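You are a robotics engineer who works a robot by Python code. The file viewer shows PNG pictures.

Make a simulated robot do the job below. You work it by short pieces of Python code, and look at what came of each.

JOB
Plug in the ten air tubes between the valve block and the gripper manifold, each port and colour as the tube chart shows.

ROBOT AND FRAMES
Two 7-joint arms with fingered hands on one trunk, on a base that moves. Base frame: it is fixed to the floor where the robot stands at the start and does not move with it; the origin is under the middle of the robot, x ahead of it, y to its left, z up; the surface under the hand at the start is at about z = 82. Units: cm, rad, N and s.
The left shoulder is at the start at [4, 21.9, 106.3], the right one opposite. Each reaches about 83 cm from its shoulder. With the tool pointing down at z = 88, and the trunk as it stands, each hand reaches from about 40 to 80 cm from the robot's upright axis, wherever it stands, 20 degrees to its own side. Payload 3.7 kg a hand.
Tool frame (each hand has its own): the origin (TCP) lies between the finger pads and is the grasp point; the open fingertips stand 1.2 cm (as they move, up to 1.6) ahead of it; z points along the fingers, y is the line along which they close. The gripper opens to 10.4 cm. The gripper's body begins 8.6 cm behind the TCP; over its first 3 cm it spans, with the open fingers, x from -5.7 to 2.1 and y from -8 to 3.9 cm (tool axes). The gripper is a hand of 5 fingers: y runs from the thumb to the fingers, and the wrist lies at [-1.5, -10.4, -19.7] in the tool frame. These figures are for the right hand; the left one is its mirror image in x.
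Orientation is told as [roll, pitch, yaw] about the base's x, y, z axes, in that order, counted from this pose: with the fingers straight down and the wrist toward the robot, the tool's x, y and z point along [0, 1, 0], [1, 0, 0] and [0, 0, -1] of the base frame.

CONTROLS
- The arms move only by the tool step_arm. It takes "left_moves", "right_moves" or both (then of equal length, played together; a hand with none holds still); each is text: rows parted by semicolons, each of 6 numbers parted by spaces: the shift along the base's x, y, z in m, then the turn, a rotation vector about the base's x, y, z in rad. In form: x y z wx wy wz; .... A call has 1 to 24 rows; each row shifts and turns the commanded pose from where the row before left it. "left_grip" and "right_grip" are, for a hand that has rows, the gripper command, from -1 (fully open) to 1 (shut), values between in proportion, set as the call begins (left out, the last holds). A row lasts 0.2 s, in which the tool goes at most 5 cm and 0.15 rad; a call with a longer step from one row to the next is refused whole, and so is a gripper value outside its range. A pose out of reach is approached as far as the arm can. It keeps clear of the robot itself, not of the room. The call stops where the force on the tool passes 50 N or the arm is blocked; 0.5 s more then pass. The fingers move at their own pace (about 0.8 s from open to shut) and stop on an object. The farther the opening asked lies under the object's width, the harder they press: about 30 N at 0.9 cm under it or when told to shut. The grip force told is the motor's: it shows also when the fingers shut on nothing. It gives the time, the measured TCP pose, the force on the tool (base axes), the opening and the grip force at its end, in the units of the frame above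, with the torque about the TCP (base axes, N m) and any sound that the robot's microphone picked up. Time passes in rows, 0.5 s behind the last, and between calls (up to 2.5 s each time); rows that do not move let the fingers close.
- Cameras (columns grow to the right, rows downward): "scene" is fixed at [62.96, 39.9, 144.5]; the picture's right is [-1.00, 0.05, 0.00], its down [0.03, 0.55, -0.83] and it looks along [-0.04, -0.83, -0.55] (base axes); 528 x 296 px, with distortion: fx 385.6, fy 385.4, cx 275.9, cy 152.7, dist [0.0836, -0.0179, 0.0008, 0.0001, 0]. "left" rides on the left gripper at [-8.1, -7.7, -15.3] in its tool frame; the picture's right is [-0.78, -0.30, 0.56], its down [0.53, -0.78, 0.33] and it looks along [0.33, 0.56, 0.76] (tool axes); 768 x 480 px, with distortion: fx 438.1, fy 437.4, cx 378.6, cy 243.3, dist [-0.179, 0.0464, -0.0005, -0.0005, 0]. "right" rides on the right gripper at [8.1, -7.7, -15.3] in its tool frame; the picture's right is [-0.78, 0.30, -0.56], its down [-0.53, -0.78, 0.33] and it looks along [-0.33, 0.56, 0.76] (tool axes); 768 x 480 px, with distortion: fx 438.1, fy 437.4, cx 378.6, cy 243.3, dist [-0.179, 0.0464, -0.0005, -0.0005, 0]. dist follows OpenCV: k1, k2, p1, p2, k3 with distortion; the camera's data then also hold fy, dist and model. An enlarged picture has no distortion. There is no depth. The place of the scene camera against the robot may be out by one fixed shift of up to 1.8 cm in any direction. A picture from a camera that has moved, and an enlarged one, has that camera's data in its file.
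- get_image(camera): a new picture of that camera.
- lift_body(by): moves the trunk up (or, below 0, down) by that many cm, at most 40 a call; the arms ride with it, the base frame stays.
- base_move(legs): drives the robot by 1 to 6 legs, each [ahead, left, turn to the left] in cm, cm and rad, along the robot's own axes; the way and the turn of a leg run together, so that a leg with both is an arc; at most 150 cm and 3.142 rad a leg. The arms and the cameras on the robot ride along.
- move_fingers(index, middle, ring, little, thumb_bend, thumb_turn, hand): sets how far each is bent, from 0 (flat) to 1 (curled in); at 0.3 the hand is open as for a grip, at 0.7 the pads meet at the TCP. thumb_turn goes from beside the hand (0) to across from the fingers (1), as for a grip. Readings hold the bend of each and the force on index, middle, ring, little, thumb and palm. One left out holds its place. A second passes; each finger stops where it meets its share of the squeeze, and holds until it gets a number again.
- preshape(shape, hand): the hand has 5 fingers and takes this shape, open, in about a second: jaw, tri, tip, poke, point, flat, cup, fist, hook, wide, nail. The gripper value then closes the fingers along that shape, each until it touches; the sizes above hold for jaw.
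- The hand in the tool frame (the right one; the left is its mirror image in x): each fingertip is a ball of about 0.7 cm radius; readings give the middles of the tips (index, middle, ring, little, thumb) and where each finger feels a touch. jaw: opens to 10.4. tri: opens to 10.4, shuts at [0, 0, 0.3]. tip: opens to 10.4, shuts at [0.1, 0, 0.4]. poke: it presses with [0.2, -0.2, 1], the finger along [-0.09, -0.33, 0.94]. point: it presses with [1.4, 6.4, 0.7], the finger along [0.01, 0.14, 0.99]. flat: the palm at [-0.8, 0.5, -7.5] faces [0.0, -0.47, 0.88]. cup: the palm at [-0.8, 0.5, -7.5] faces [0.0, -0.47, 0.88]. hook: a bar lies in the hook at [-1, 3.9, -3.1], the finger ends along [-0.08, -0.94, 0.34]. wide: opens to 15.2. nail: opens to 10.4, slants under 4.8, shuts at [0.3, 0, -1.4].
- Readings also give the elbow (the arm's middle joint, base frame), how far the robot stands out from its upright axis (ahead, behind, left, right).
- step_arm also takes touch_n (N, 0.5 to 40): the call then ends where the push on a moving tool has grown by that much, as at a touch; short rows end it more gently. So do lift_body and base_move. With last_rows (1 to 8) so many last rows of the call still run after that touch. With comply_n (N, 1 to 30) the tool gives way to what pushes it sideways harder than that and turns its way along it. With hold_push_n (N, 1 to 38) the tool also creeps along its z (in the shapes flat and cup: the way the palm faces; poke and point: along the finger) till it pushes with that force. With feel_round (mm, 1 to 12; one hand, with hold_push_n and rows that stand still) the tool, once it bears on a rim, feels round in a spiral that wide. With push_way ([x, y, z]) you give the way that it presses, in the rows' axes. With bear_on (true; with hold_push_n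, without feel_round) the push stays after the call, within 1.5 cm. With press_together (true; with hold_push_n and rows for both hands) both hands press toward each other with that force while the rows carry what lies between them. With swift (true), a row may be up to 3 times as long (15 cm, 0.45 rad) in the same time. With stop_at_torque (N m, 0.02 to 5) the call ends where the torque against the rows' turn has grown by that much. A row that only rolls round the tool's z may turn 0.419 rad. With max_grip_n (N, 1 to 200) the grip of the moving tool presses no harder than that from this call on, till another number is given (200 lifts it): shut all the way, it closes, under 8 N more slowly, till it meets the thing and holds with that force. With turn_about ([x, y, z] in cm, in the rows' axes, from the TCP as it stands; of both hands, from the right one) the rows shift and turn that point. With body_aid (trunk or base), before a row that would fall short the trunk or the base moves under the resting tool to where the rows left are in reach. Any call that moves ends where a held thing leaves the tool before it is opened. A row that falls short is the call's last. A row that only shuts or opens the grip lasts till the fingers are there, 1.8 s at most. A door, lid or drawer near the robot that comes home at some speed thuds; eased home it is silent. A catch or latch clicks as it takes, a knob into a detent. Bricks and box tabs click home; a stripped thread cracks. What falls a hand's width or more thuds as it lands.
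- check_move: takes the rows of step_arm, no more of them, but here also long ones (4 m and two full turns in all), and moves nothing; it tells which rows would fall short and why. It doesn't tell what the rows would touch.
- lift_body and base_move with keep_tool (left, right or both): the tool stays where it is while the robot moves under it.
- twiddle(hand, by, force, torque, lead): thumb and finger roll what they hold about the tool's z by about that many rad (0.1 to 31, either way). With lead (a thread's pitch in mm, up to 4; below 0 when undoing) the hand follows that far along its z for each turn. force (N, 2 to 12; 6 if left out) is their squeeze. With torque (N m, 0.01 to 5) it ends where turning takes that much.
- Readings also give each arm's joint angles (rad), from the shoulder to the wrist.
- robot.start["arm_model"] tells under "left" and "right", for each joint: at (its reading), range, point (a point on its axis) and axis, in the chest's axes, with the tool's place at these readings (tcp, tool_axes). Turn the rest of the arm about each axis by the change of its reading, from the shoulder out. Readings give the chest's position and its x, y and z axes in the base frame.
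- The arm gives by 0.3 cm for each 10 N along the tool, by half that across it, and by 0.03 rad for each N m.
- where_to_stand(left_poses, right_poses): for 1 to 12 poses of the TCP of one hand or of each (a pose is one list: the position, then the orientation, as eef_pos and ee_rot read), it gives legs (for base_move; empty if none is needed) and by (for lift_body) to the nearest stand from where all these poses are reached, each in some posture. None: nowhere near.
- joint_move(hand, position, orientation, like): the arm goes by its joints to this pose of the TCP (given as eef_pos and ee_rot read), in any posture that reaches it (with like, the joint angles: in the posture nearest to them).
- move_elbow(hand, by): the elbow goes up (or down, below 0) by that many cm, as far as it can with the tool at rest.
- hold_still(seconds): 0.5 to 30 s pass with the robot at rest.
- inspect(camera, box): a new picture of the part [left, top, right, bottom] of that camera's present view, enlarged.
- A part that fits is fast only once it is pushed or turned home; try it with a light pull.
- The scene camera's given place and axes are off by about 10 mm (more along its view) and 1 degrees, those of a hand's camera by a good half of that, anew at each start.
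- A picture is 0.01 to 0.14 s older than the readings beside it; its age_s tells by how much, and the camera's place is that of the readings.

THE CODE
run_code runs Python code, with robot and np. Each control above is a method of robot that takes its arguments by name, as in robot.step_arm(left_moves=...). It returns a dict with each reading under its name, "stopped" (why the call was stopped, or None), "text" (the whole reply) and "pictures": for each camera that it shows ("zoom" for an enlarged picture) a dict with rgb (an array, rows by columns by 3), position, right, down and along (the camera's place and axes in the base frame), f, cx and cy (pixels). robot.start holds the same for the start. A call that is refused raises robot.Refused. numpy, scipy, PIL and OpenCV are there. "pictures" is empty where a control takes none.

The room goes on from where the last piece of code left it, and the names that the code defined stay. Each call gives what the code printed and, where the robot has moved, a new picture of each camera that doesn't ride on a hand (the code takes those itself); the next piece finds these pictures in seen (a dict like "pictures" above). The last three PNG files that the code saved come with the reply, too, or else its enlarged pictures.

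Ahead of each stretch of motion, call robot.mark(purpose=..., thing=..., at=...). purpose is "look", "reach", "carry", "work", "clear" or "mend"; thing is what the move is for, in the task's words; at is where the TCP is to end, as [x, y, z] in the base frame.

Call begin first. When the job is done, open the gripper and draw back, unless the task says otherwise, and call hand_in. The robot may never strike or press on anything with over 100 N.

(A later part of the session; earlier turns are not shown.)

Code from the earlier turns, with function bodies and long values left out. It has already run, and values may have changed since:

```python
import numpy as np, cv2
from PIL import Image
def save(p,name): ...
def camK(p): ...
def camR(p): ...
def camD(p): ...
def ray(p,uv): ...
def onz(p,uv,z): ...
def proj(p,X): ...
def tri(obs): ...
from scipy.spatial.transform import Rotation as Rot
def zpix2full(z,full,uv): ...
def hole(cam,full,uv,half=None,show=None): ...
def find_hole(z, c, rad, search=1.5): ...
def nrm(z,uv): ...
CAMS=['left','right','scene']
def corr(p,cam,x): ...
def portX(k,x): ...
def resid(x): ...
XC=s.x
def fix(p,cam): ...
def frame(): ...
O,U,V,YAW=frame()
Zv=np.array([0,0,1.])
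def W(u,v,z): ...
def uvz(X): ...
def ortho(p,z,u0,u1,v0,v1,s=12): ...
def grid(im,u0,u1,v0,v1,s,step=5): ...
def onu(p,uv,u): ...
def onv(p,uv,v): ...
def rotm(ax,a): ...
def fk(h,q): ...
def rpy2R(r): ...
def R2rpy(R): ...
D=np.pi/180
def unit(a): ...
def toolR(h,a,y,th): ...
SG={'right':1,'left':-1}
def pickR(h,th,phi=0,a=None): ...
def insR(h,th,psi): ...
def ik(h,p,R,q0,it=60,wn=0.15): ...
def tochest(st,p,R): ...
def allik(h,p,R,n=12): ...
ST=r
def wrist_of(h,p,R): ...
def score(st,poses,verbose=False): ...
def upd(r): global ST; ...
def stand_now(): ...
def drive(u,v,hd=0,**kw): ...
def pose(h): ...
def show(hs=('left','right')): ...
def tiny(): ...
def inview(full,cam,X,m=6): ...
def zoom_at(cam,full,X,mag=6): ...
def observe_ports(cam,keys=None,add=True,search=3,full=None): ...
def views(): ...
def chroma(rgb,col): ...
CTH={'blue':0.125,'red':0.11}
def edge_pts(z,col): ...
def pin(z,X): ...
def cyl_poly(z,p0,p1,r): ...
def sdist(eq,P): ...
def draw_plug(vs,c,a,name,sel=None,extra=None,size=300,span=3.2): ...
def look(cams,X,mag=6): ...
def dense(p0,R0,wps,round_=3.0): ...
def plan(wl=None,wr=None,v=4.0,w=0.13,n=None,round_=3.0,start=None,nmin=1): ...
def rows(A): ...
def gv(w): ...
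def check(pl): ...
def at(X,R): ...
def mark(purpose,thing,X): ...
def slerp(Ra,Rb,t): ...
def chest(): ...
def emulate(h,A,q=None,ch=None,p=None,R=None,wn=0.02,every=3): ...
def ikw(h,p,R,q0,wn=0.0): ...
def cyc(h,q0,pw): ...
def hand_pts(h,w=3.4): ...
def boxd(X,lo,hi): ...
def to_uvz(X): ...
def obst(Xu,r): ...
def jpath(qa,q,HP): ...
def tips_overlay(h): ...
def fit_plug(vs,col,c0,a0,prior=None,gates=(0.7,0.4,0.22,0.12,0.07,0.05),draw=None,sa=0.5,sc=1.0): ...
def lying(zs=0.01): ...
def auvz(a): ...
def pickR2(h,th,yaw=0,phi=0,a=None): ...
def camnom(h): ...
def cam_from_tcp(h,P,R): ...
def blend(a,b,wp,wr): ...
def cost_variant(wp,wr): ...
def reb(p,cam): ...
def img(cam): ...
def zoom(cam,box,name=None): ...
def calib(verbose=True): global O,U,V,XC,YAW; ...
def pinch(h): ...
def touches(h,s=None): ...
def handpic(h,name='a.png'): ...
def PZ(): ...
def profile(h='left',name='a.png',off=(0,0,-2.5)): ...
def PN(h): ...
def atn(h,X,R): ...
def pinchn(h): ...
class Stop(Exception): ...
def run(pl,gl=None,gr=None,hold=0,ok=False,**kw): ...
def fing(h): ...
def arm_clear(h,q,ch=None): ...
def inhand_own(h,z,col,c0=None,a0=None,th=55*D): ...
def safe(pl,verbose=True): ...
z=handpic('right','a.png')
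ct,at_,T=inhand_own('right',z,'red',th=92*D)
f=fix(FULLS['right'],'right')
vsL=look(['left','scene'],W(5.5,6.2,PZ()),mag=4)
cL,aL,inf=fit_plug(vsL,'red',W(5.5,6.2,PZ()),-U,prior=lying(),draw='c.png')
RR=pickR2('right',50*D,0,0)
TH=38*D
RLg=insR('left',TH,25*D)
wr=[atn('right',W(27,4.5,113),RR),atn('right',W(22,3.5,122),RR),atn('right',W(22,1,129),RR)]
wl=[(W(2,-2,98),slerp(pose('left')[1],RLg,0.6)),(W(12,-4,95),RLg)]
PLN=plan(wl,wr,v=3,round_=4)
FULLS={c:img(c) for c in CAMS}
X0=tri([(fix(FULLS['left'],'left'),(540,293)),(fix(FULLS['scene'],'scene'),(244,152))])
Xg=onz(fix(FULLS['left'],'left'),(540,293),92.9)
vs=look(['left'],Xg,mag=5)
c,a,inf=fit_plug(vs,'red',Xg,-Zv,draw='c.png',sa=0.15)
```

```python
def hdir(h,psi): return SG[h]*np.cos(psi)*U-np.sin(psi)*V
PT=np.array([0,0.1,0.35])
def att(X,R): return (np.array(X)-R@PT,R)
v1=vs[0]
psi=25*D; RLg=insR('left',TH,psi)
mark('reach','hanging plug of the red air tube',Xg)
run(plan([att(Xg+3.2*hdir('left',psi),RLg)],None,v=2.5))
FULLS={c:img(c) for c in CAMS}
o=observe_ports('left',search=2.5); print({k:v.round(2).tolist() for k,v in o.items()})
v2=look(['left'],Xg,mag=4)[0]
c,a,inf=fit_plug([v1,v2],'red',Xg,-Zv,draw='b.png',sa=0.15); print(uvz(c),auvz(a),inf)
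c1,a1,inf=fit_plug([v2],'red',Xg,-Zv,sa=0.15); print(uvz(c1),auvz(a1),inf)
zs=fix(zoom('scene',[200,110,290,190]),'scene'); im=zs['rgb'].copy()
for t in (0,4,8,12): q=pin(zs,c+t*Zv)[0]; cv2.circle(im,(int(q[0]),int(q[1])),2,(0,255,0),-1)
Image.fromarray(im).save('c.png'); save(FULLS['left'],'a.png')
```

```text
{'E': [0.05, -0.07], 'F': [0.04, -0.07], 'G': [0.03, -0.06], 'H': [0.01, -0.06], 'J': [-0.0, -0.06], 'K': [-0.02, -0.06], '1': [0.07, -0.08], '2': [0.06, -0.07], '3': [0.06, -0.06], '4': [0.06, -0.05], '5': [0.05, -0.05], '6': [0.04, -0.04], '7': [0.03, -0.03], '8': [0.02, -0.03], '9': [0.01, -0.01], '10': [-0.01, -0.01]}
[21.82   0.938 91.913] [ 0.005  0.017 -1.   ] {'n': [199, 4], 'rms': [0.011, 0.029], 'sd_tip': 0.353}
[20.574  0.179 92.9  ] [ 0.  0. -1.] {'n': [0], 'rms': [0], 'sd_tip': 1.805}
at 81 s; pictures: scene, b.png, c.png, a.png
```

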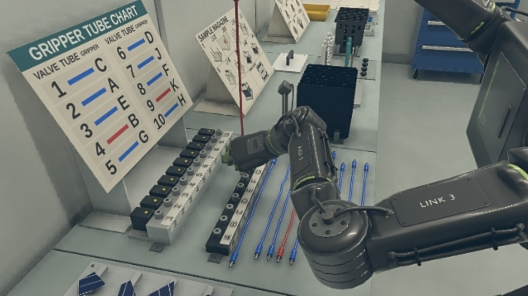

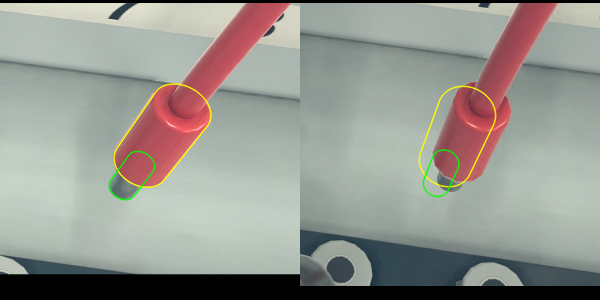

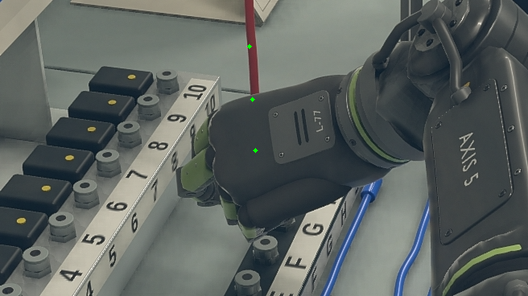

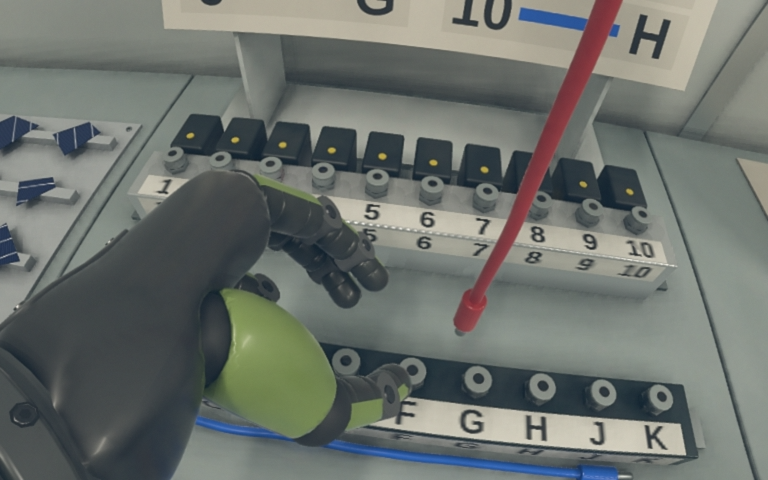

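```python
def sleeve_px(z,col,X,maxoff=3.0):
    s=((X-z['position'])@z['along'])/z['f']; m=(chroma(z['rgb'],col)>CTH[col]).astype(np.uint8)
    m=cv2.morphologyEx(m,cv2.MORPH_CLOSE,np.ones((5,5),np.uint8)); dt=cv2.distanceTransform(m,cv2.DIST_L2,5)*s
    n,lab,stt,cen=cv2.connectedComponentsWithStats((dt>0.44).astype(np.uint8)); q=pin(z,X)[0]
    c=[(np.linalg.norm(cen[i]-q)*s,cen[i]) for i in range(1,n) if stt[i,4]*s*s>0.03 and dt[lab==i].max()<0.8]
    c=[k for k in c if k[0]<maxoff]
    return min(c,key=lambda k:k[0])[1] if c else None
def seed(z,col,X,maxoff=3.0):
    q=sleeve_px(z,col,X,maxoff)
    if q is None: return None
    o,d=ray(z,q); return o+d*((X-o)@d)
for z_,nm in ((v1,'v1'),(v2,'v2')):
    X=seed(z_,'red',Xg); c,a,inf=fit_plug([z_],'red',X,-Zv,sa=0.15); o=z_['position']; print(nm,uvz(c),'at z=92.9:',uvz(o+(c-o)*(92.9-o[2])/(c[2]-o[2])),auvz(a),inf)
for i in range(3):
    upd(robot.hold_still(seconds=0.5)); z_=look(['left'],Xg,mag=4)[0]; X=seed(z_,'red',Xg); c,a,inf=fit_plug([z_],'red',X,-Zv,sa=0.15); o=z_['position']; print(ST['time_s'],uvz(c),'at z=92.9:',uvz(o+(c-o)*(92.9-o[2])/(c[2]-o[2])),auvz(a),inf)
draw_plug([z_],c,a,'b.png')
```

```text
v1 [21.796  0.903 91.965] at z=92.9: [21.393  0.295 92.9  ] [ 0.007  0.02  -1.   ] {'n': [199], 'rms': [0.012], 'sd_tip': 0.407}
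v2 [22.158  1.132 91.864] at z=92.9: [21.95   0.552 92.9  ] [ 0.008  0.013 -1.   ] {'n': [185], 'rms': [0.014], 'sd_tip': 0.379}
81.4 [22.201  1.166 91.83 ] at z=92.9: [21.983  0.566 92.9  ] [ 0.009  0.012 -1.   ] {'n': [185], 'rms': [0.013], 'sd_tip': 0.378}
81.9 [22.218  1.189 91.802] at z=92.9: [21.993  0.574 92.9  ] [ 0.01   0.008 -1.   ] {'n': [184], 'rms': [0.014], 'sd_tip': 0.378}
82.4 [22.206  1.156 91.858] at z=92.9: [21.992  0.573 92.9  ] [ 0.012  0.014 -1.   ] {'n': [185], 'rms': [0.014], 'sd_tip': 0.379}
at 82 s; pictures: scene, b.png
```

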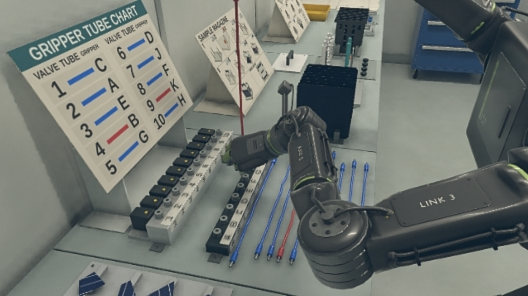

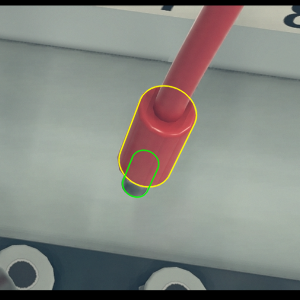

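```python
PR,PL=0.565,2.33
c,a,inf=fit_plug([z_],'red',c,a,sa=0.15); print(uvz(c),inf)
o=z_['position']; cP=o+(c-o)*(92.62-o[2])/(c[2]-o[2]); print(uvz(cP))
run(plan([att(cP+0.1*Zv,RLg)],None,v=1.5),gl=gv(2.6),hold=2); show(['left']); fing('left'); print(ST['left_fingertips'][:2])
z=handpic('left','a.png'); zf=fix(z,'left'); c,a,inf=fit_plug([zf],'red',cP,-Zv,sa=0.15); p,R=pose('left'); print(uvz(c),R.T@(c-p),inf)
```

```text
[22.159  1.025 92.097] {'n': [184], 'rms': [0.011], 'sd_tip': 0.401}
[22.051  0.732 92.62 ]
left uvz [21.81  0.5  92.99] F [-0.9, 0.4, 0.7] T [0.01, 0.0, -0.02] open 2.42 grip 0.0 q [ 1.24  0.18 -1.44  1.51  0.42 -1.19  2.11] elbow [-14. -25. 107.]
left tips [[-0.91, 1.93, 0.39], [0.08, -1.97, 0.33]] F [0.0, 0.0, 0.0, 0.0, 0.0, 0.1] touch None pinch [22.01  0.6  92.71] touch z []
[[-0.91, 1.93, 0.39], [0.93, 1.97, 0.45]]
[22.075  0.951 92.057] [0.241 0.29  0.999] {'n': [215], 'rms': [0.027], 'sd_tip': 0.441}
at 84 s; pictures: scene, a.png
```

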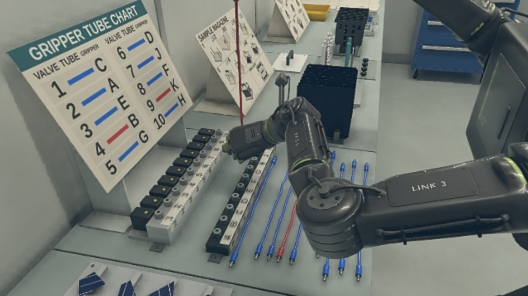

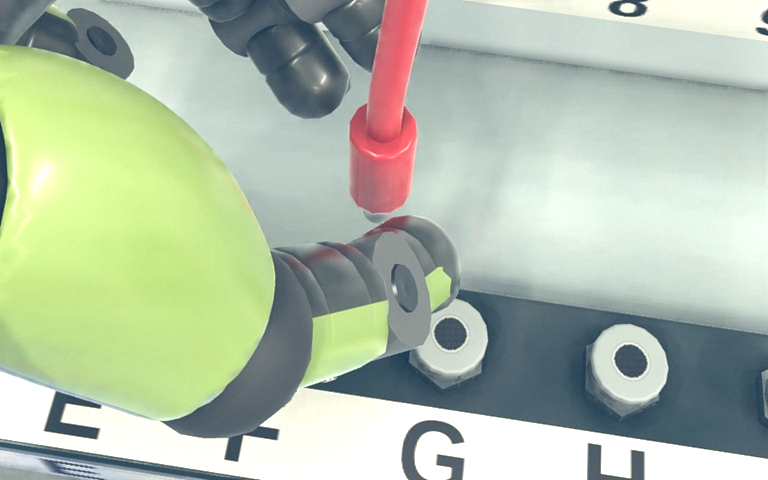

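```python
run({'left':np.zeros((1,6))},gl=1.0,max_grip_n=22); show(); fing('left'); print(ST['left_fingertips'][:2])
z=handpic('left','a.png'); zf=fix(z,'left'); c,a,inf=fit_plug([zf],'red',cP,-Zv,sa=0.3,draw='b.png'); p,R=pose('left'); print(uvz(c),R.T@(c-p),R.T@a,auvz(a),inf)
```

```text
left uvz [21.77  0.5  92.97] F [-0.4, 0.6, 0.2] T [0.01, 0.03, -0.05] open 0.2 grip 21.8 q [ 1.24  0.19 -1.44  1.51  0.42 -1.19  2.11] elbow [-13. -25. 107.]
right uvz [ 23.11   0.96 128.14] F [-0.1, 0.9, -0.1] T [0.03, 0.0, 0.0] open 0.47 grip 8.4 q [ 2.15  0.01 -1.65  0.88  1.12 -1.8   0.41] elbow [ 33. -28. 135.]
left tips [[-0.96, 0.91, 0.56], [0.1, -0.86, 0.28]] F [5.8, 3.1, 0.0, 0.1, 8.5, 0.0] touch [[-0.8, 0.5, 0.35], [0.52, 0.5, 1.07], None, None, [-0.1, -0.52, 0.46]] pinch [21.97  0.59 92.69] touch z [np.float64(93.19), np.float64(91.81), np.float64(92.67)]
[[-0.96, 0.91, 0.56], [0.83, 0.74, 0.38]]
[22.163  1.145 92.499] [-0.201  0.417  0.76 ] [ 0.398 -0.006  0.917] [ 0.23   0.106 -0.967] {'n': [86], 'rms': [0.019], 'sd_tip': 1.007}
at 86 s; pictures: scene, a.png, b.png
```

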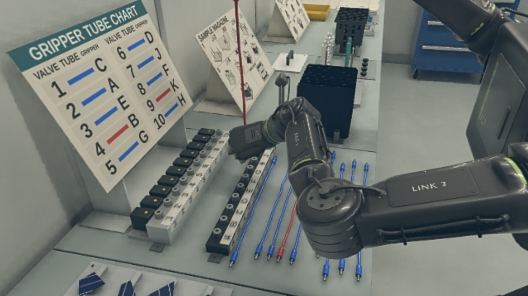

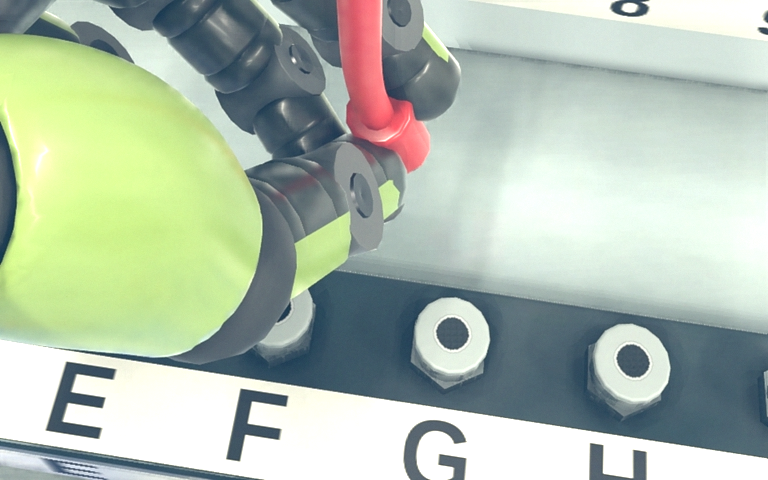

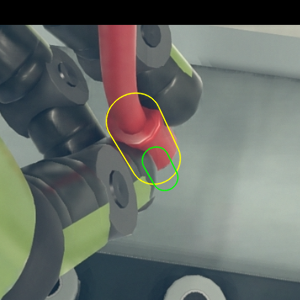

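```python
from scipy.optimize import minimize
NS=22; LT=33.7; ds=LT/NS
def rod(P0,a0,P1,a1,Lg,x0,floor=None,mp=12.0):
    # planar heavy rod; x: angles of [plug0 half, NS segments, plug1 half]; a0/a1 clamp angles or None; P1 None = free
    ln=np.r_[1.2,np.full(NS,ds),1.2]; dl=np.r_[ds/2,np.full(NS-1,ds),ds/2]; m=np.r_[0,np.full(NS,ds),0]
    def pts(x): return P0+np.vstack([[0,0],np.cumsum(np.c_[ln*np.cos(x),ln*np.sin(x)],0)])
    def E(x):
        p=pts(x); d=np.diff(x); e=0.5*np.sum(d*d/dl); g=np.zeros_like(x); g[1:]+=d/dl; g[:-1]-=d/dl
        F=np.zeros_like(p); w=np.zeros(len(p)); w[1:]+=m/2;w[:-1]+=m/2; w[-1]+=mp; w/=Lg**3; e+=w@p[:,1]; F[:,1]+=w
        if P1 is not None: r=p[-1]-P1; e+=0.5*r@r; F[-1]+=r
        if floor is not None: pen=np.minimum(p[:,1]-floor,0); e+=0.5*pen@pen; F[:,1]+=pen
        cF=np.cumsum(F[::-1],0)[::-1][1:]; g+=ln*(-np.sin(x)*cF[:,0]+np.cos(x)*cF[:,1])
        if a0 is not None: e+=25*(x[0]-a0)**2; g[0]+=50*(x[0]-a0)
        if a1 is not None: e+=25*(x[-1]-a1)**2; g[-1]+=50*(x[-1]-a1)
        return e,g
    s=minimize(E,x0,jac=True,method='L-BFGS-B',options=dict(maxiter=5000,ftol=1e-14,gtol=1e-8)); return s.x,pts(s.x)
data=np.array([[33.7,101.3],[32.5,98.8],[31.3,95.9],[29.5,93.3],[27.7,90.2],[25.3,87.4],[22.5,85.0]])
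for Lg in (5,7,9,12,16):
    x,p=rod(np.array([6.6,82.4]),None,np.array([34.2,102.8]),None,Lg,np.linspace(0,1.2,NS+2),floor=82.3)
    print(Lg,'end slope',round(np.degrees(x[-1])),'du',(np.interp(data[:,1],p[:,1][np.argmax(p[:,1]>82.6):],p[:,0][np.argmax(p[:,1]>82.6):])-data[:,0]).round(1))
for Lg in (6,8,10):
    print('Lg',Lg)
    x,p=rod(np.array([0,0.]),np.pi/2,None,None,Lg,np.linspace(np.pi/2,-np.pi/2,NS+2)); print('  free end',p[-1].round(1),'angle',round(np.degrees(x[-1])),'apex',p[:,1].max().round(1))
    for path in ([(3,35.5),(12,31),(20,22),(22,11),(18,2),(15,-2.6)],[(3,35.5),(7,31),(9,22),(11,11),(13,2),(15,-2.6)]):
        x=np.full(NS+2,np.pi/2)-np.linspace(0,0.1,NS+2); out=[]
        for i in range(len(path)-1):
            for t in np.linspace(0,1,6)[1:]:
                x,p=rod(np.array([0,0.]),np.pi/2,np.array(path[i])*(1-t)+t*np.array(path[i+1]),None,Lg,x)
            out.append(round(np.degrees(x[-1])))
        print('  end angles',out,'apex',p[:,1].max().round(1),'min',p[:,1].min().round(1))
sc=fix(img('scene'),'scene'); print('torso',[uvz(onu(sc,q,12)).round(0) for q in [(467,130),(478,160),(500,170)]]); tiny()
```

```text
5 end slope 60 du [-0.3 -0.6 -1.2 -1.4 -2.3 -3.  -3.8]
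7 end slope 60 du [-0.3 -0.6 -1.4 -1.5 -2.5 -3.4 -4.5]
9 end slope 60 du [-0.4 -0.6 -1.3 -1.5 -2.5 -3.5 -4.8]
12 end slope 60 du [-0.3 -0.6 -1.3 -1.4 -2.5 -3.5 -5.2]
16 end slope 61 du [-0.3 -0.6 -1.2 -1.3 -2.4 -3.6 -5.4]
Lg 6
  free end [  4.7 -29.3] angle -90 apex 2.3
  end angles [94, 88, 87, 93, 95] apex 2.9 min -12.7
  end angles [74, 52, 27, 108, 95] apex 2.9 min -12.7
Lg 8
  free end [  7.5 -26.7] angle -90 apex 3.1
  end angles [57, 96, 95, 101, 99] apex 3.5 min -11.7
  end angles [48, 13, -36, -136, -132] apex 10.6 min -2.7
Lg 10
  free end [ 11.  -23.6] angle -88 apex 3.8
  end angles [41, 8, -33, -81, -108] apex 12.1 min -2.6
  end angles [37, -5, -60, -107, -108] apex 12.1 min -2.6
torso [array([ 12., -45., 110.]), array([ 12., -48., 104.]), array([ 12., -52., 102.])]
at 86 s; pictures: t.png
```

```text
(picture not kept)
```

```python
TH=20*D
RLg=insR('left',TH,20*D); P0=W(19,3,98)
def attR(att_,yaw=0): return pickR2('right',att_*D,yaw*D,0)
wl=[att(P0,RLg)]
wr=[atn('right',P0+11*U+30*Zv,attR(70)),atn('right',P0+18*U+21*Zv,attR(95,-5))]
PLN=plan(wl,wr,v=2.5,w=0.11)
if safe(PLN):
    mark('carry','red air tube',P0); run(PLN); show(); fing('right'); fing('left')
    save(img('left'),'a.png'); save(img('right'),'b.png'); zoom('scene',[120,0,380,200],'c.png')
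```

```text
left rows 9 arm clr wafer/table [31.2 16.8] hand clr wafer/chart/tent [26.  15.9 33.1] err 0.0 q [ 1.42  0.1  -1.38  1.3   0.73 -1.36  1.66] elbow [-11. -23. 113.]
right rows 9 arm clr wafer/table [20.4 32.9] hand clr wafer/chart/tent [22.4 22.  20.2] err 0.0 q [ 1.9   0.73 -1.44  1.3   1.37 -1.41  0.7 ] elbow [ 54. -31. 126.]
left uvz [19.02  2.86 98.35] F [-0.6, 0.1, -0.9] T [-0.01, -0.01, -0.01] open 0.02 grip 15.6 q [ 1.46  0.12 -1.43  1.31  0.78 -1.34  1.69] elbow [-11. -23. 114.]
right uvz [ 36.95   3.03 117.63] F [-0.6, -0.3, 0.5] T [0.01, 0.01, 0.0] open 0.47 grip 8.4 q [ 1.88  0.71 -1.4   1.31  1.35 -1.44  0.7 ] elbow [ 54. -31. 125.]
right tips [[0.36, 0.88, -1.36], [0.32, -1.1, -1.53]] F [7.3, 0.1, 0.0, 0.1, 6.6, 0.0] touch [[0.01, 0.32, -0.78], None, None, None, [-0.12, -0.69, -0.66]] pinch [ 36.82   3.04 119.  ] touch z [np.float64(118.41), np.float64(118.28)]
left tips [[-0.98, 1.11, 0.59], [0.13, -0.49, 0.34]] F [10.5, 0.0, 0.0, 0.0, 16.6, 0.0] touch [[-0.75, 0.85, 0.51], None, None, None, [0.02, -0.06, 0.33]] pinch [19.13  2.9  98.02] touch z [np.float64(98.12), np.float64(98.03)]
at 89 s; pictures: scene, a.png, b.png, c.png
```

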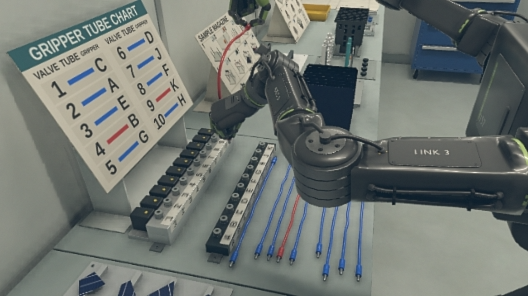

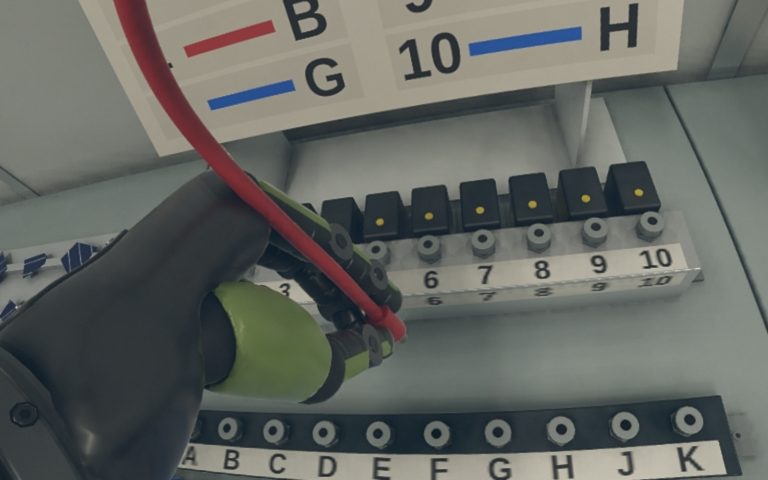

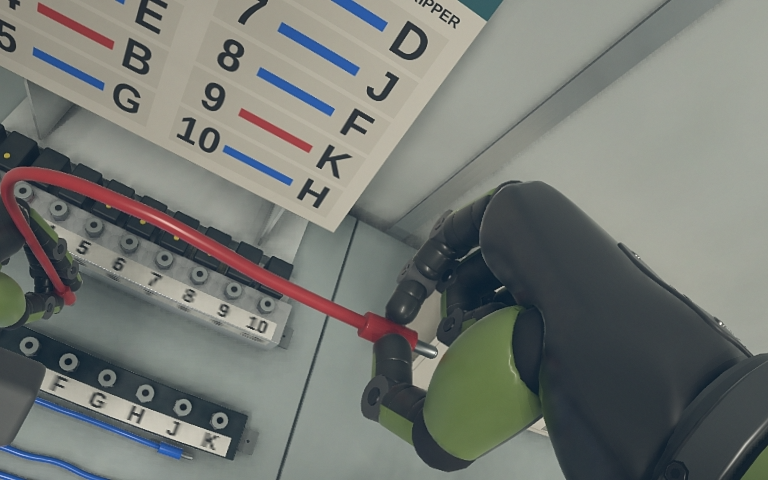

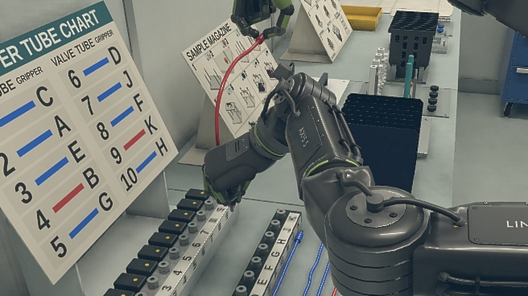

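```python
FULLS={c:img(c) for c in CAMS}
def bright(z,k=1.8): return np.clip(z['rgb']*k,0,255).astype(np.uint8)
p,R=pose('left'); Xp=p+R@np.array([-0.37,0.4,0.5])
vs=look(['left','right','scene'],Xp,mag=6)
Image.fromarray(bright(vs[1])).save('a.png'); Image.fromarray(bright(vs[0])).save('b.png')
c,a,inf=fit_plug(vs[:2],'red',Xp,R[:,2],draw='c.png'); print(uvz(c),R.T@(c-p),R.T@a,auvz(a),inf); print(ST['left_fingertips'],ST['left_bend'])
```

```text
[19.436  3.573 97.109] [-0.178  0.528  1.383] [0.292 0.089 0.952] [ 0.014  0.1   -0.995] {'n': [92, 131], 'rms': [0.016, 0.021], 'sd_tip': 0.111}
[[-0.98, 1.11, 0.59], [0.92, 0.26, 0.22], [2.56, -0.43, -6.61], [3.73, -0.67, -7.04], [0.13, -0.49, 0.34]] [0.64, 0.72, 1.0, 1.0, 0.7, 1.0]
at 89 s; pictures: a.png, b.png, c.png
```

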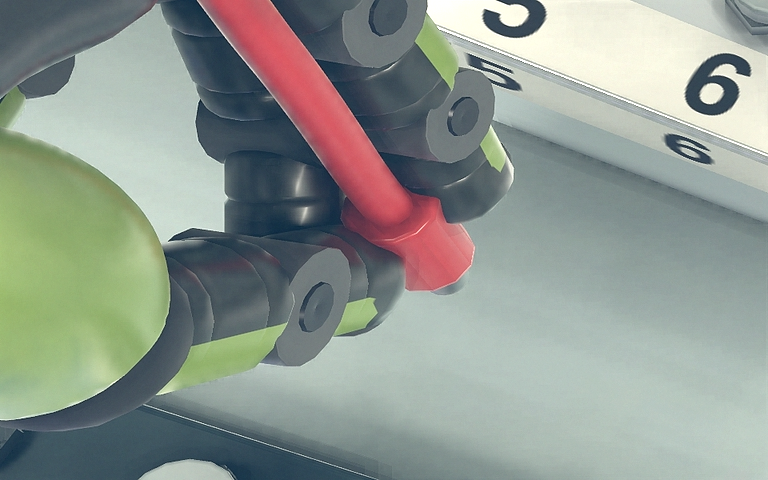

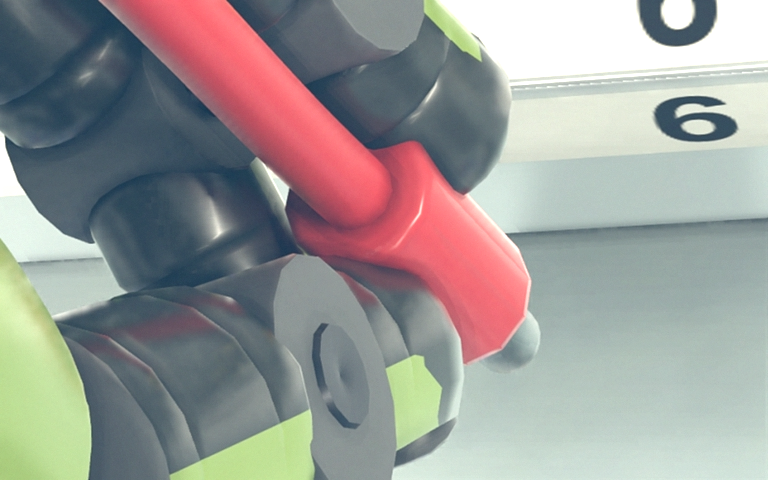

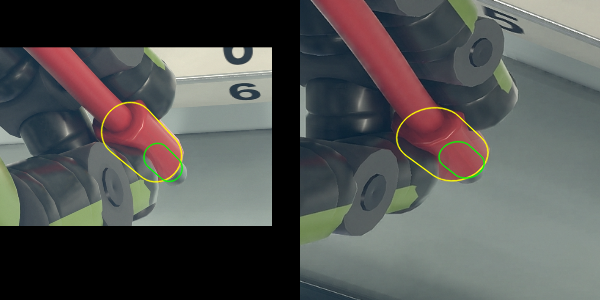

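```python
zA=fix(zoom_at('left',FULLS['left'],Xp,6),'left')
upd(robot.hold_still(seconds=2)); FULLS={c:img(c) for c in CAMS}; show(); fing('left')
zB=fix(zoom_at('left',FULLS['left'],Xp,6),'left')
print([inview(FULLS[c],c,Xp) for c in CAMS])
zr=zoom('right',[0,250,128,330]); zs=zoom('scene',[190,105,278,155])
Image.fromarray(np.hstack([bright(zA)[:,200:600],bright(zB)[:,200:600]])).save('a.png'); Image.fromarray(bright(zr)).save('b.png'); Image.fromarray(bright(zs)).save('c.png')
```

```text
left uvz [19.02  2.86 98.35] F [-0.2, -0.1, -1.2] T [-0.03, -0.02, 0.01] open 0.02 grip 15.5 q [ 1.46  0.12 -1.43  1.31  0.78 -1.34  1.69] elbow [-11. -23. 114.]
right uvz [ 36.98   3.03 117.61] F [-0.2, -0.1, -0.5] T [-0.01, 0.01, 0.01] open 0.47 grip 8.0 q [ 1.88  0.72 -1.4   1.31  1.35 -1.44  0.7 ] elbow [ 54. -31. 125.]
left tips [[-0.98, 1.11, 0.59], [0.13, -0.49, 0.34]] F [10.5, 0.0, 0.1, 0.0, 16.7, 0.1] touch [[-0.77, 0.87, 0.52], None, None, None, [0.02, -0.1, 0.32]] pinch [19.13  2.9  98.02] touch z [np.float64(98.12), np.float64(98.04)]
[array([381.105, 321.407]), array([ 61.616, 293.462]), array([228.535, 133.235])]
at 91 s; pictures: scene, a.png, b.png, c.png
```

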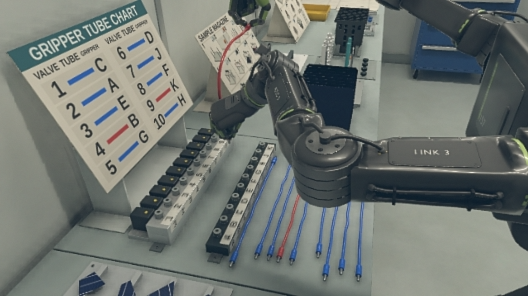

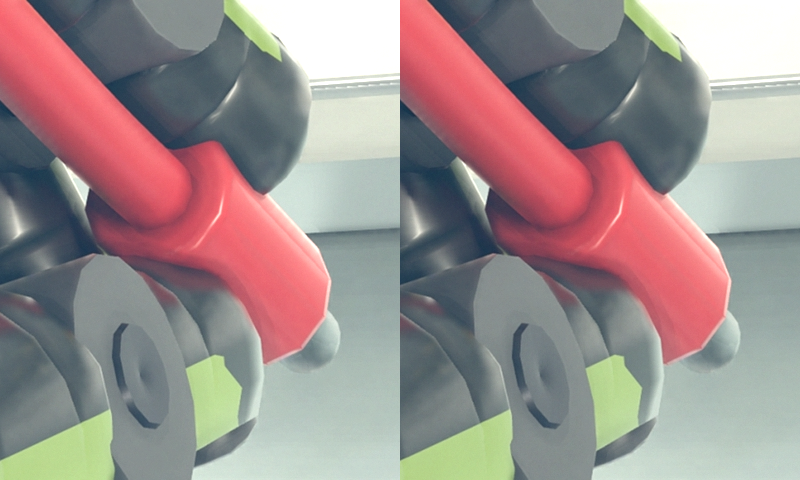

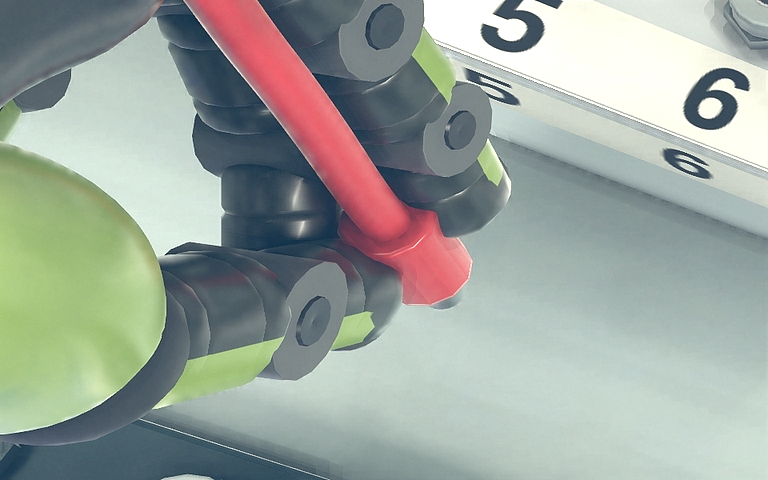

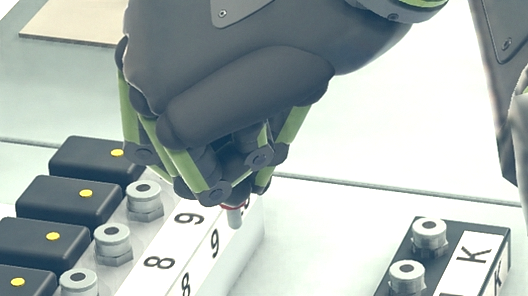

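```python
Xt,e=tri([(zB,(510,343)),(fix(zs,'scene'),(235,220)),(fix(zr,'right'),(447,292))]); p,R=pose('left'); print('tip ball',uvz(Xt),np.round(e,2),R.T@(Xt-p))
Xs,e=tri([(zB,(350,190)),(fix(zr,'right'),(388,228))]); print('top',uvz(Xs),np.round(e,2),R.T@(Xs-p),np.linalg.norm(Xs-Xt),auvz(unit(Xt-Xs)))
TIP_L=R.T@(Xt-p)
mark('carry','red air tube to valve port 9',portX('9',XC)+4*Zv)
drive(22,-56,-0.25,keep_tool='both'); print([l for l in ST['text'].split('\n')[-3:]]); show(); fing('left')
```

```text
tip ball [19.727  3.546 95.264] [0.06 0.01 0.06] [0.197 0.393 3.21 ]
top [19.349  3.515 98.759] [0.04 0.04] [-0.641  0.506 -0.203] 3.515749306331726 [ 0.108  0.009 -0.994]
drive None [ 21.94 -55.97  -0.25 117.65]
['stands out: [66.1, 33.3, 50.2, 33.7]', 'chest position: [13.42, -25.33, 117.65]', 'chest axes: [[0.857, -0.5153, -0.0032], [0.5153, 0.857, -0.001], [0.0032, -0.0008, 1.0]]']
left uvz [18.71  3.01 98.37] F [-0.1, 0.4, 0.0] T [-0.02, 0.02, -0.01] open 0.02 grip 15.9 q [ 1.4   0.8  -1.39  1.9   0.78 -1.44  1.82] elbow [-13. -19. 114.]
right uvz [ 36.81   3.02 117.58] F [-0.3, -0.5, -0.1] T [0.04, 0.01, 0.02] open 0.46 grip 7.9 q [ 1.87  0.21 -1.39  1.14  1.33 -1.4   0.82] elbow [ 56. -30. 127.]
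left tips [[-0.98, 1.11, 0.59], [0.13, -0.49, 0.34]] F [10.5, 0.0, 0.0, 0.1, 16.8, 0.1] touch [[-0.84, 0.87, 0.44], None, None, None, [0.02, -0.15, 0.32]] pinch [18.82  3.06 98.04] touch z [np.float64(98.24), np.float64(98.06)]
at 94 s; pictures: scene
```

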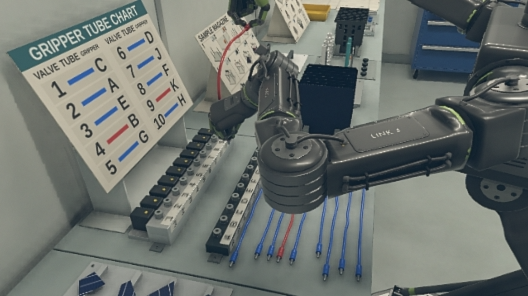

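```python
RLg=insR('left',14.5*D,15*D); Pt=portX('9',XC)
def tipto(X,R,T): return (np.array(X)-R@T,R)
wl=[tipto(Pt+5*Zv-5*U-3*V,RLg,TIP_L),tipto(Pt+1.6*Zv,RLg,TIP_L)]
wr=[atn('right',W(47,4.5,114),attR(100,-25))]
PLN=plan(wl,wr,v=2.5,w=0.11)
if safe(PLN):
    run(PLN); show(); fing('left')
    FULLS={c:img(c) for c in CAMS}
    for cam in CAMS:
        o=observe_ports(cam,keys=['6','7','8','10','H','J','K','G'],search=1.5,add=cam!='scene'); print(cam,{k:v.round(2).tolist() for k,v in o.items()})
    p,R=pose('left'); Xt=p+R@TIP_L
    VS={cam:fix(zoom_at(cam,FULLS[cam],Xt-0.7*Zv,6),cam) for cam in CAMS if inview(FULLS[cam],cam,Xt) is not None}
    def tile(z,Xs,span=3.0,size=400,k0=1.6):
        s=((Xs[0]-z['position'])@z['along'])/z['f']; ctr=pin(z,np.mean(Xs,0))[0]; k=size/(2*span/s)
        M=np.array([[k,0,size/2-k*ctr[0]],[0,k,size/2-k*ctr[1]]]); im=cv2.warpAffine(bright(z,k0),M,(size,size),flags=cv2.INTER_AREA if k<1 else cv2.INTER_CUBIC)
        for X,col in zip(Xs,[(0,255,0),(255,0,255),(0,255,255),(255,128,0)]):
            q=pin(z,X)[0]*k+M[:,2]; cv2.circle(im,(int(q[0]*16),int(q[1]*16)),int(16*0.3/s*k),col,1,cv2.LINE_AA,4)
        return im,M
    TL={cam:tile(z,[Xt,Pt]) for cam,z in VS.items()}; Image.fromarray(np.hstack([t[0] for t in TL.values()])).save('a.png'); print(list(TL))
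    save(FULLS['right'],'b.png')
```

```text
left rows 9 arm clr wafer/table [20.8 21.8] hand clr wafer/chart/tent [17.7  5.1 16.1] err 0.0 q [ 1.4   0.24 -1.44  1.07  0.77 -1.22  1.53] elbow [  3. -15. 112.]
right rows 9 arm clr wafer/table [19.2 33. ] hand clr wafer/chart/tent [15.6 20.9  9.7] err 0.0 q [ 1.78  0.41 -1.45  1.23  1.22 -1.35  1.09] elbow [ 61. -32. 124.]
left uvz [31.63 12.27 93.08] F [0.8, 0.8, -0.1] T [0.02, 0.02, -0.01] open 0.02 grip 22.0 q [ 1.4   0.26 -1.45  1.1   0.77 -1.22  1.54] elbow [  3. -15. 112.]
right uvz [ 47.13   4.42 112.55] F [1.0, -0.8, -0.1] T [-0.02, -0.03, 0.0] open 0.46 grip 7.9 q [ 1.77  0.4  -1.43  1.23  1.2  -1.37  1.09] elbow [ 61. -32. 124.]
left tips [[-1.44, 0.69, 0.46], [-0.08, -0.4, 0.23]] F [12.5, 0.0, 0.0, 0.0, 0.1, 0.0] touch [[-1.18, 0.62, 0.35], None, None, None, None] pinch [31.71 12.3  92.74] touch z [np.float64(93.04)]
left {'10': [-0.09, 0.01]}
right {'J': [0.05, 0.05], 'K': [0.05, 0.05]}
scene {'6': [0.0, -0.0], '7': [0.0, 0.0], '8': [-0.0, -0.0], '10': [0.0, 0.02], 'H': [-0.01, 0.01], 'J': [-0.01, 0.01], 'K': [-0.01, 0.01], 'G': [-0.01, 0.01]}
['left', 'right', 'scene']
at 96 s; pictures: scene, a.png, b.png
```

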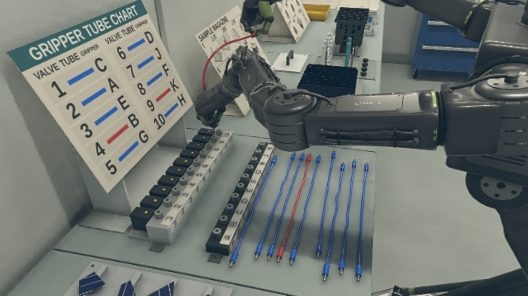

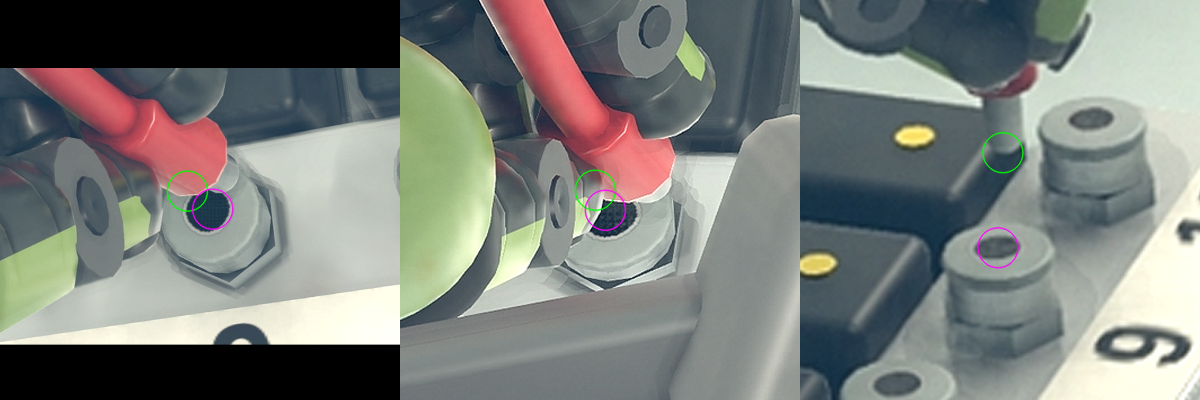

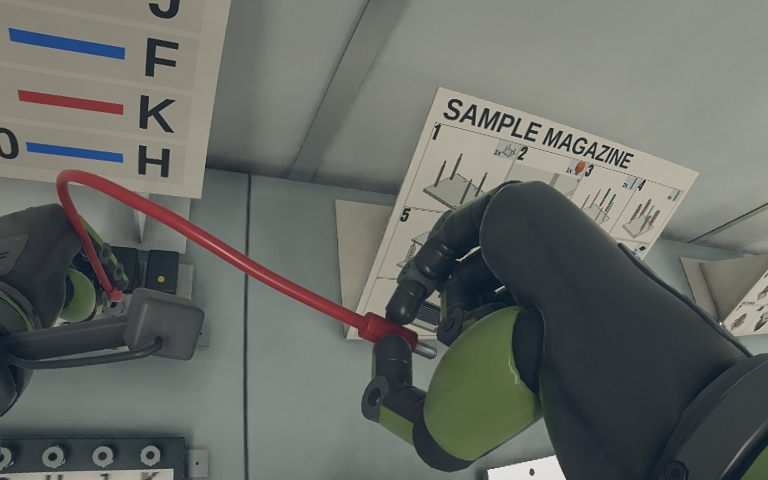

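```python
def tpx(cam,q): M=TL[cam][1]; return (VS[cam],(np.array(q,float)-M[:,2])/M[0,0])
Xt,e=tri([tpx('left',(221,174)),tpx('scene',(202,137))]); print('tip ball',uvz(Xt),np.round(e,2),'port',uvz(Pt))
Xs,e=tri([tpx('left',(124,122)),tpx('right',(188,135))]); print('top',uvz(Xs),np.round(e,2),np.linalg.norm(Xs-Xt),auvz(unit(Xt-Xs)))
print('port seen',uvz(tri([tpx('left',(208,211)),tpx('scene',(196,246))])[0]))
p,R=pose('left'); print(R.T@(Xt-p),R.T@(Xs-p),ST['left_fingertips'])
c,a,inf=fit_plug([VS['left'],VS['right'],VS['scene']],'red',Xt+0.6*(Xs-Xt),Xt-Xs,draw='b.png',gates=(0.25,0.15,0.1,0.06)); print(uvz(c),auvz(a),uvz(c+2.1*a),inf)
Image.fromarray(np.hstack([bright(VS['left'])[:,150:650],bright(VS['right'])[:,150:650]])).save('a.png')
```

```text
tip ball [32.644 13.022 89.856] [0.01 0.01] port [32.033 13.019 88.28 ]
top [32.632 12.264 94.262] [0.05 0.05] 4.470728883117376 [ 0.003  0.17  -0.986]
port seen [31.971 12.994 88.337]
[-0.331  0.454  3.417] [-1.233 -0.267 -0.902] [[-1.44, 0.69, 0.46], [0.78, 0.21, 0.32], [2.56, -0.43, -6.61], [3.73, -0.67, -7.04], [-0.08, -0.4, 0.23]]
[32.834 12.268 93.259] [-0.039  0.279 -0.96 ] [32.753 12.853 91.244] {'n': [56, 103, 0], 'rms': [0.016, 0.01, 0], 'sd_tip': 0.183}
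at 96 s; pictures: b.png, a.png
```

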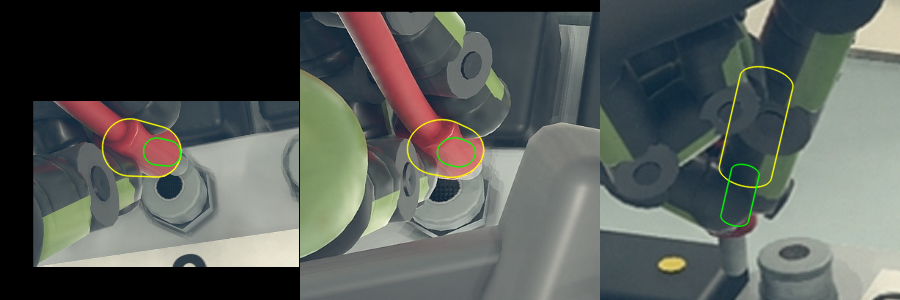

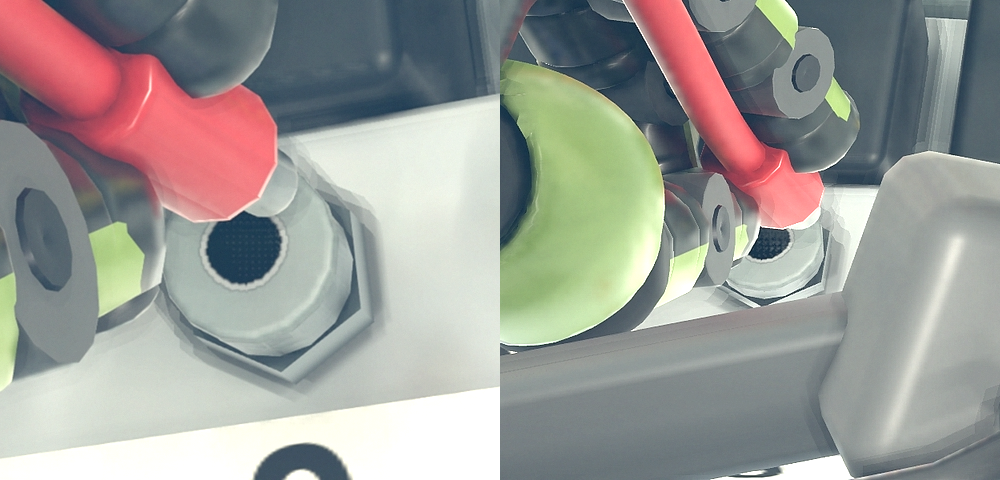

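```python
def on_sphere(z,q,C,r):
    o,d=ray(z,q); b=(C-o)@d; disc=r*r-np.sum((C-o)**2)+b*b; return o+d*(b-np.sqrt(max(disc,0)))
Xs=on_sphere(*tpx('left',(124,122)),Xt,3.35); a=unit(Xt-Xs); print(uvz(Xs),auvz(a),R.T@(Xs-p),R.T@a)
Xs2=on_sphere(*tpx('right',(188,135)),Xt,3.35); print(uvz(Xs2),auvz(unit(Xt-Xs2)))
im=cv2.resize(bright(VS['scene']),None,fx=2,fy=2,interpolation=cv2.INTER_CUBIC)
for t in (0,0.9,2,3.35): q=pin(VS['scene'],Xt-a*t)[0]*2+0.5; cv2.circle(im,(int(q[0]),int(q[1])),3,(0,255,0),-1)
Image.fromarray(im[100:450,350:750]).save('a.png')
```

```text
[32.283 12.759 93.176] [ 0.108  0.079 -0.991] [-0.758  0.3    0.098] [0.128 0.046 0.991]
[32.435 12.579 93.17 ] [ 0.063  0.132 -0.989]
at 96 s; pictures: a.png
```

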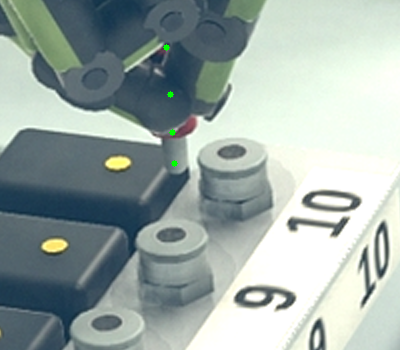

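```python
a=unit(0.09*U+0.09*V-Zv); TIP_L=R.T@(Xt-p); AX_L=R.T@a
def align_rot(a,b): 
    w=np.cross(a,b); return Rot.from_rotvec(unit(w)*np.arcsin(np.linalg.norm(w))).as_matrix() if np.linalg.norm(w)>1e-6 else np.eye(3)
Rn=align_rot(a,-Zv)@R; Ps=W(31.99,13.0,88.33)
mark('carry','red air tube into valve port 9',Ps+3.3*Zv)
run(plan([tipto(Ps+0.75*Zv,Rn,TIP_L)],None,n=4),hold=2); show(['left']); fing('left')
def views_at(X,cams=CAMS,mag=6):
    global FULLS,VS
    FULLS={c:img(c) for c in cams}; VS={cam:fix(zoom_at(cam,FULLS[cam],X,mag),cam) for cam in cams if inview(FULLS[cam],cam,X) is not None}
def tiles(Xs,name='a.png',span=2.5):
    global TL
    TL={cam:tile(z,Xs,span=span) for cam,z in VS.items()}; Image.fromarray(np.hstack([t[0] for t in TL.values()])).save(name); print(list(TL))
p,R=pose('left'); Xt=p+R@TIP_L; print(uvz(Xt)); views_at(Xt); tiles([Xt,Ps])
```

```text
left uvz [31.38 12.67 92.43] F [0.2, 0.5, -0.8] T [-0.03, 0.0, 0.01] open 0.02 grip 22.4 q [ 1.42  0.17 -1.45  0.92  0.85 -1.27  1.39] elbow [  6. -16. 113.]
left tips [[-1.44, 0.69, 0.46], [-0.08, -0.4, 0.23]] F [12.5, 0.0, 0.1, 0.0, 0.0, 0.0] touch [[-1.21, 0.58, 0.34], None, None, None, None] pinch [31.44 12.66 92.08] touch z [np.float64(92.23)]
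[32.099 13.124 89.073]
['left', 'right', 'scene']
at 97 s; pictures: scene, a.png
```

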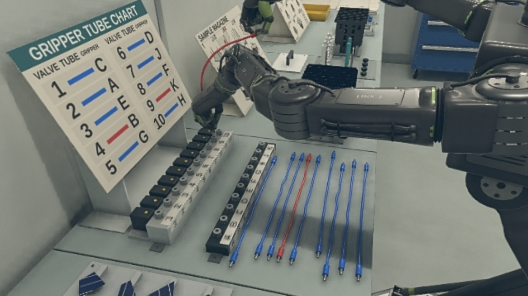

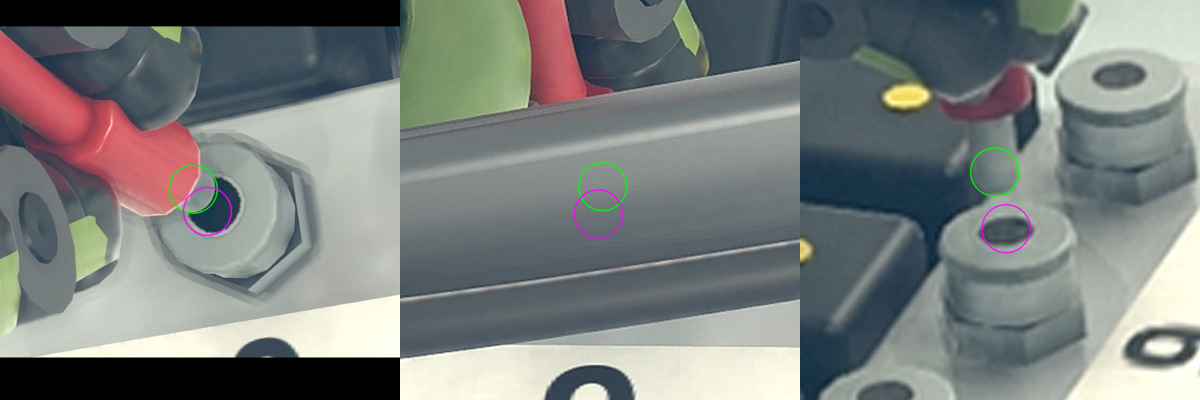

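```python
mark('work','press the red air tube into valve port 9',Ps+2.4*Zv)
p,R=pose('left')
A=np.zeros((9,6)); A[0,:3]=(-0.07*U-0.09*V)/100; A[:,2]=-0.002; A[0,2]=-0.001
run({'left':A},touch_n=6); show(['left']); fing('left')
p,R=pose('left'); Xt=p+R@TIP_L; print(uvz(Xt)); views_at(Ps+0.5*Zv,cams=['left','scene']); tiles([Xt,Ps])
```

```text
["stopped in row 9 (left hand): the force on the tool changed by as much as was asked; the commanded pose now lies on the row's line, as far along as the tool got"]
left uvz [31.19 12.57 91.33] F [0.8, -0.5, 0.9] T [-0.03, -0.03, 0.04] open 0.02 grip 22.6 q [ 1.4   0.18 -1.44  0.92  0.83 -1.25  1.4 ] elbow [  6. -16. 113.]
left tips [[-1.2, 1.02, 0.64], [-0.08, -0.4, 0.23]] F [15.0, 0.0, 0.1, 0.1, 25.1, 0.0] touch [[-1.02, 0.83, 0.62], None, None, None, [0.01, -0.03, 0.28]] pinch [31.25 12.57 90.98] touch z [np.float64(90.82), np.float64(91.05)]
[31.933 13.044 87.981]
['left', 'scene']
at 99 s; pictures: scene, a.png
```

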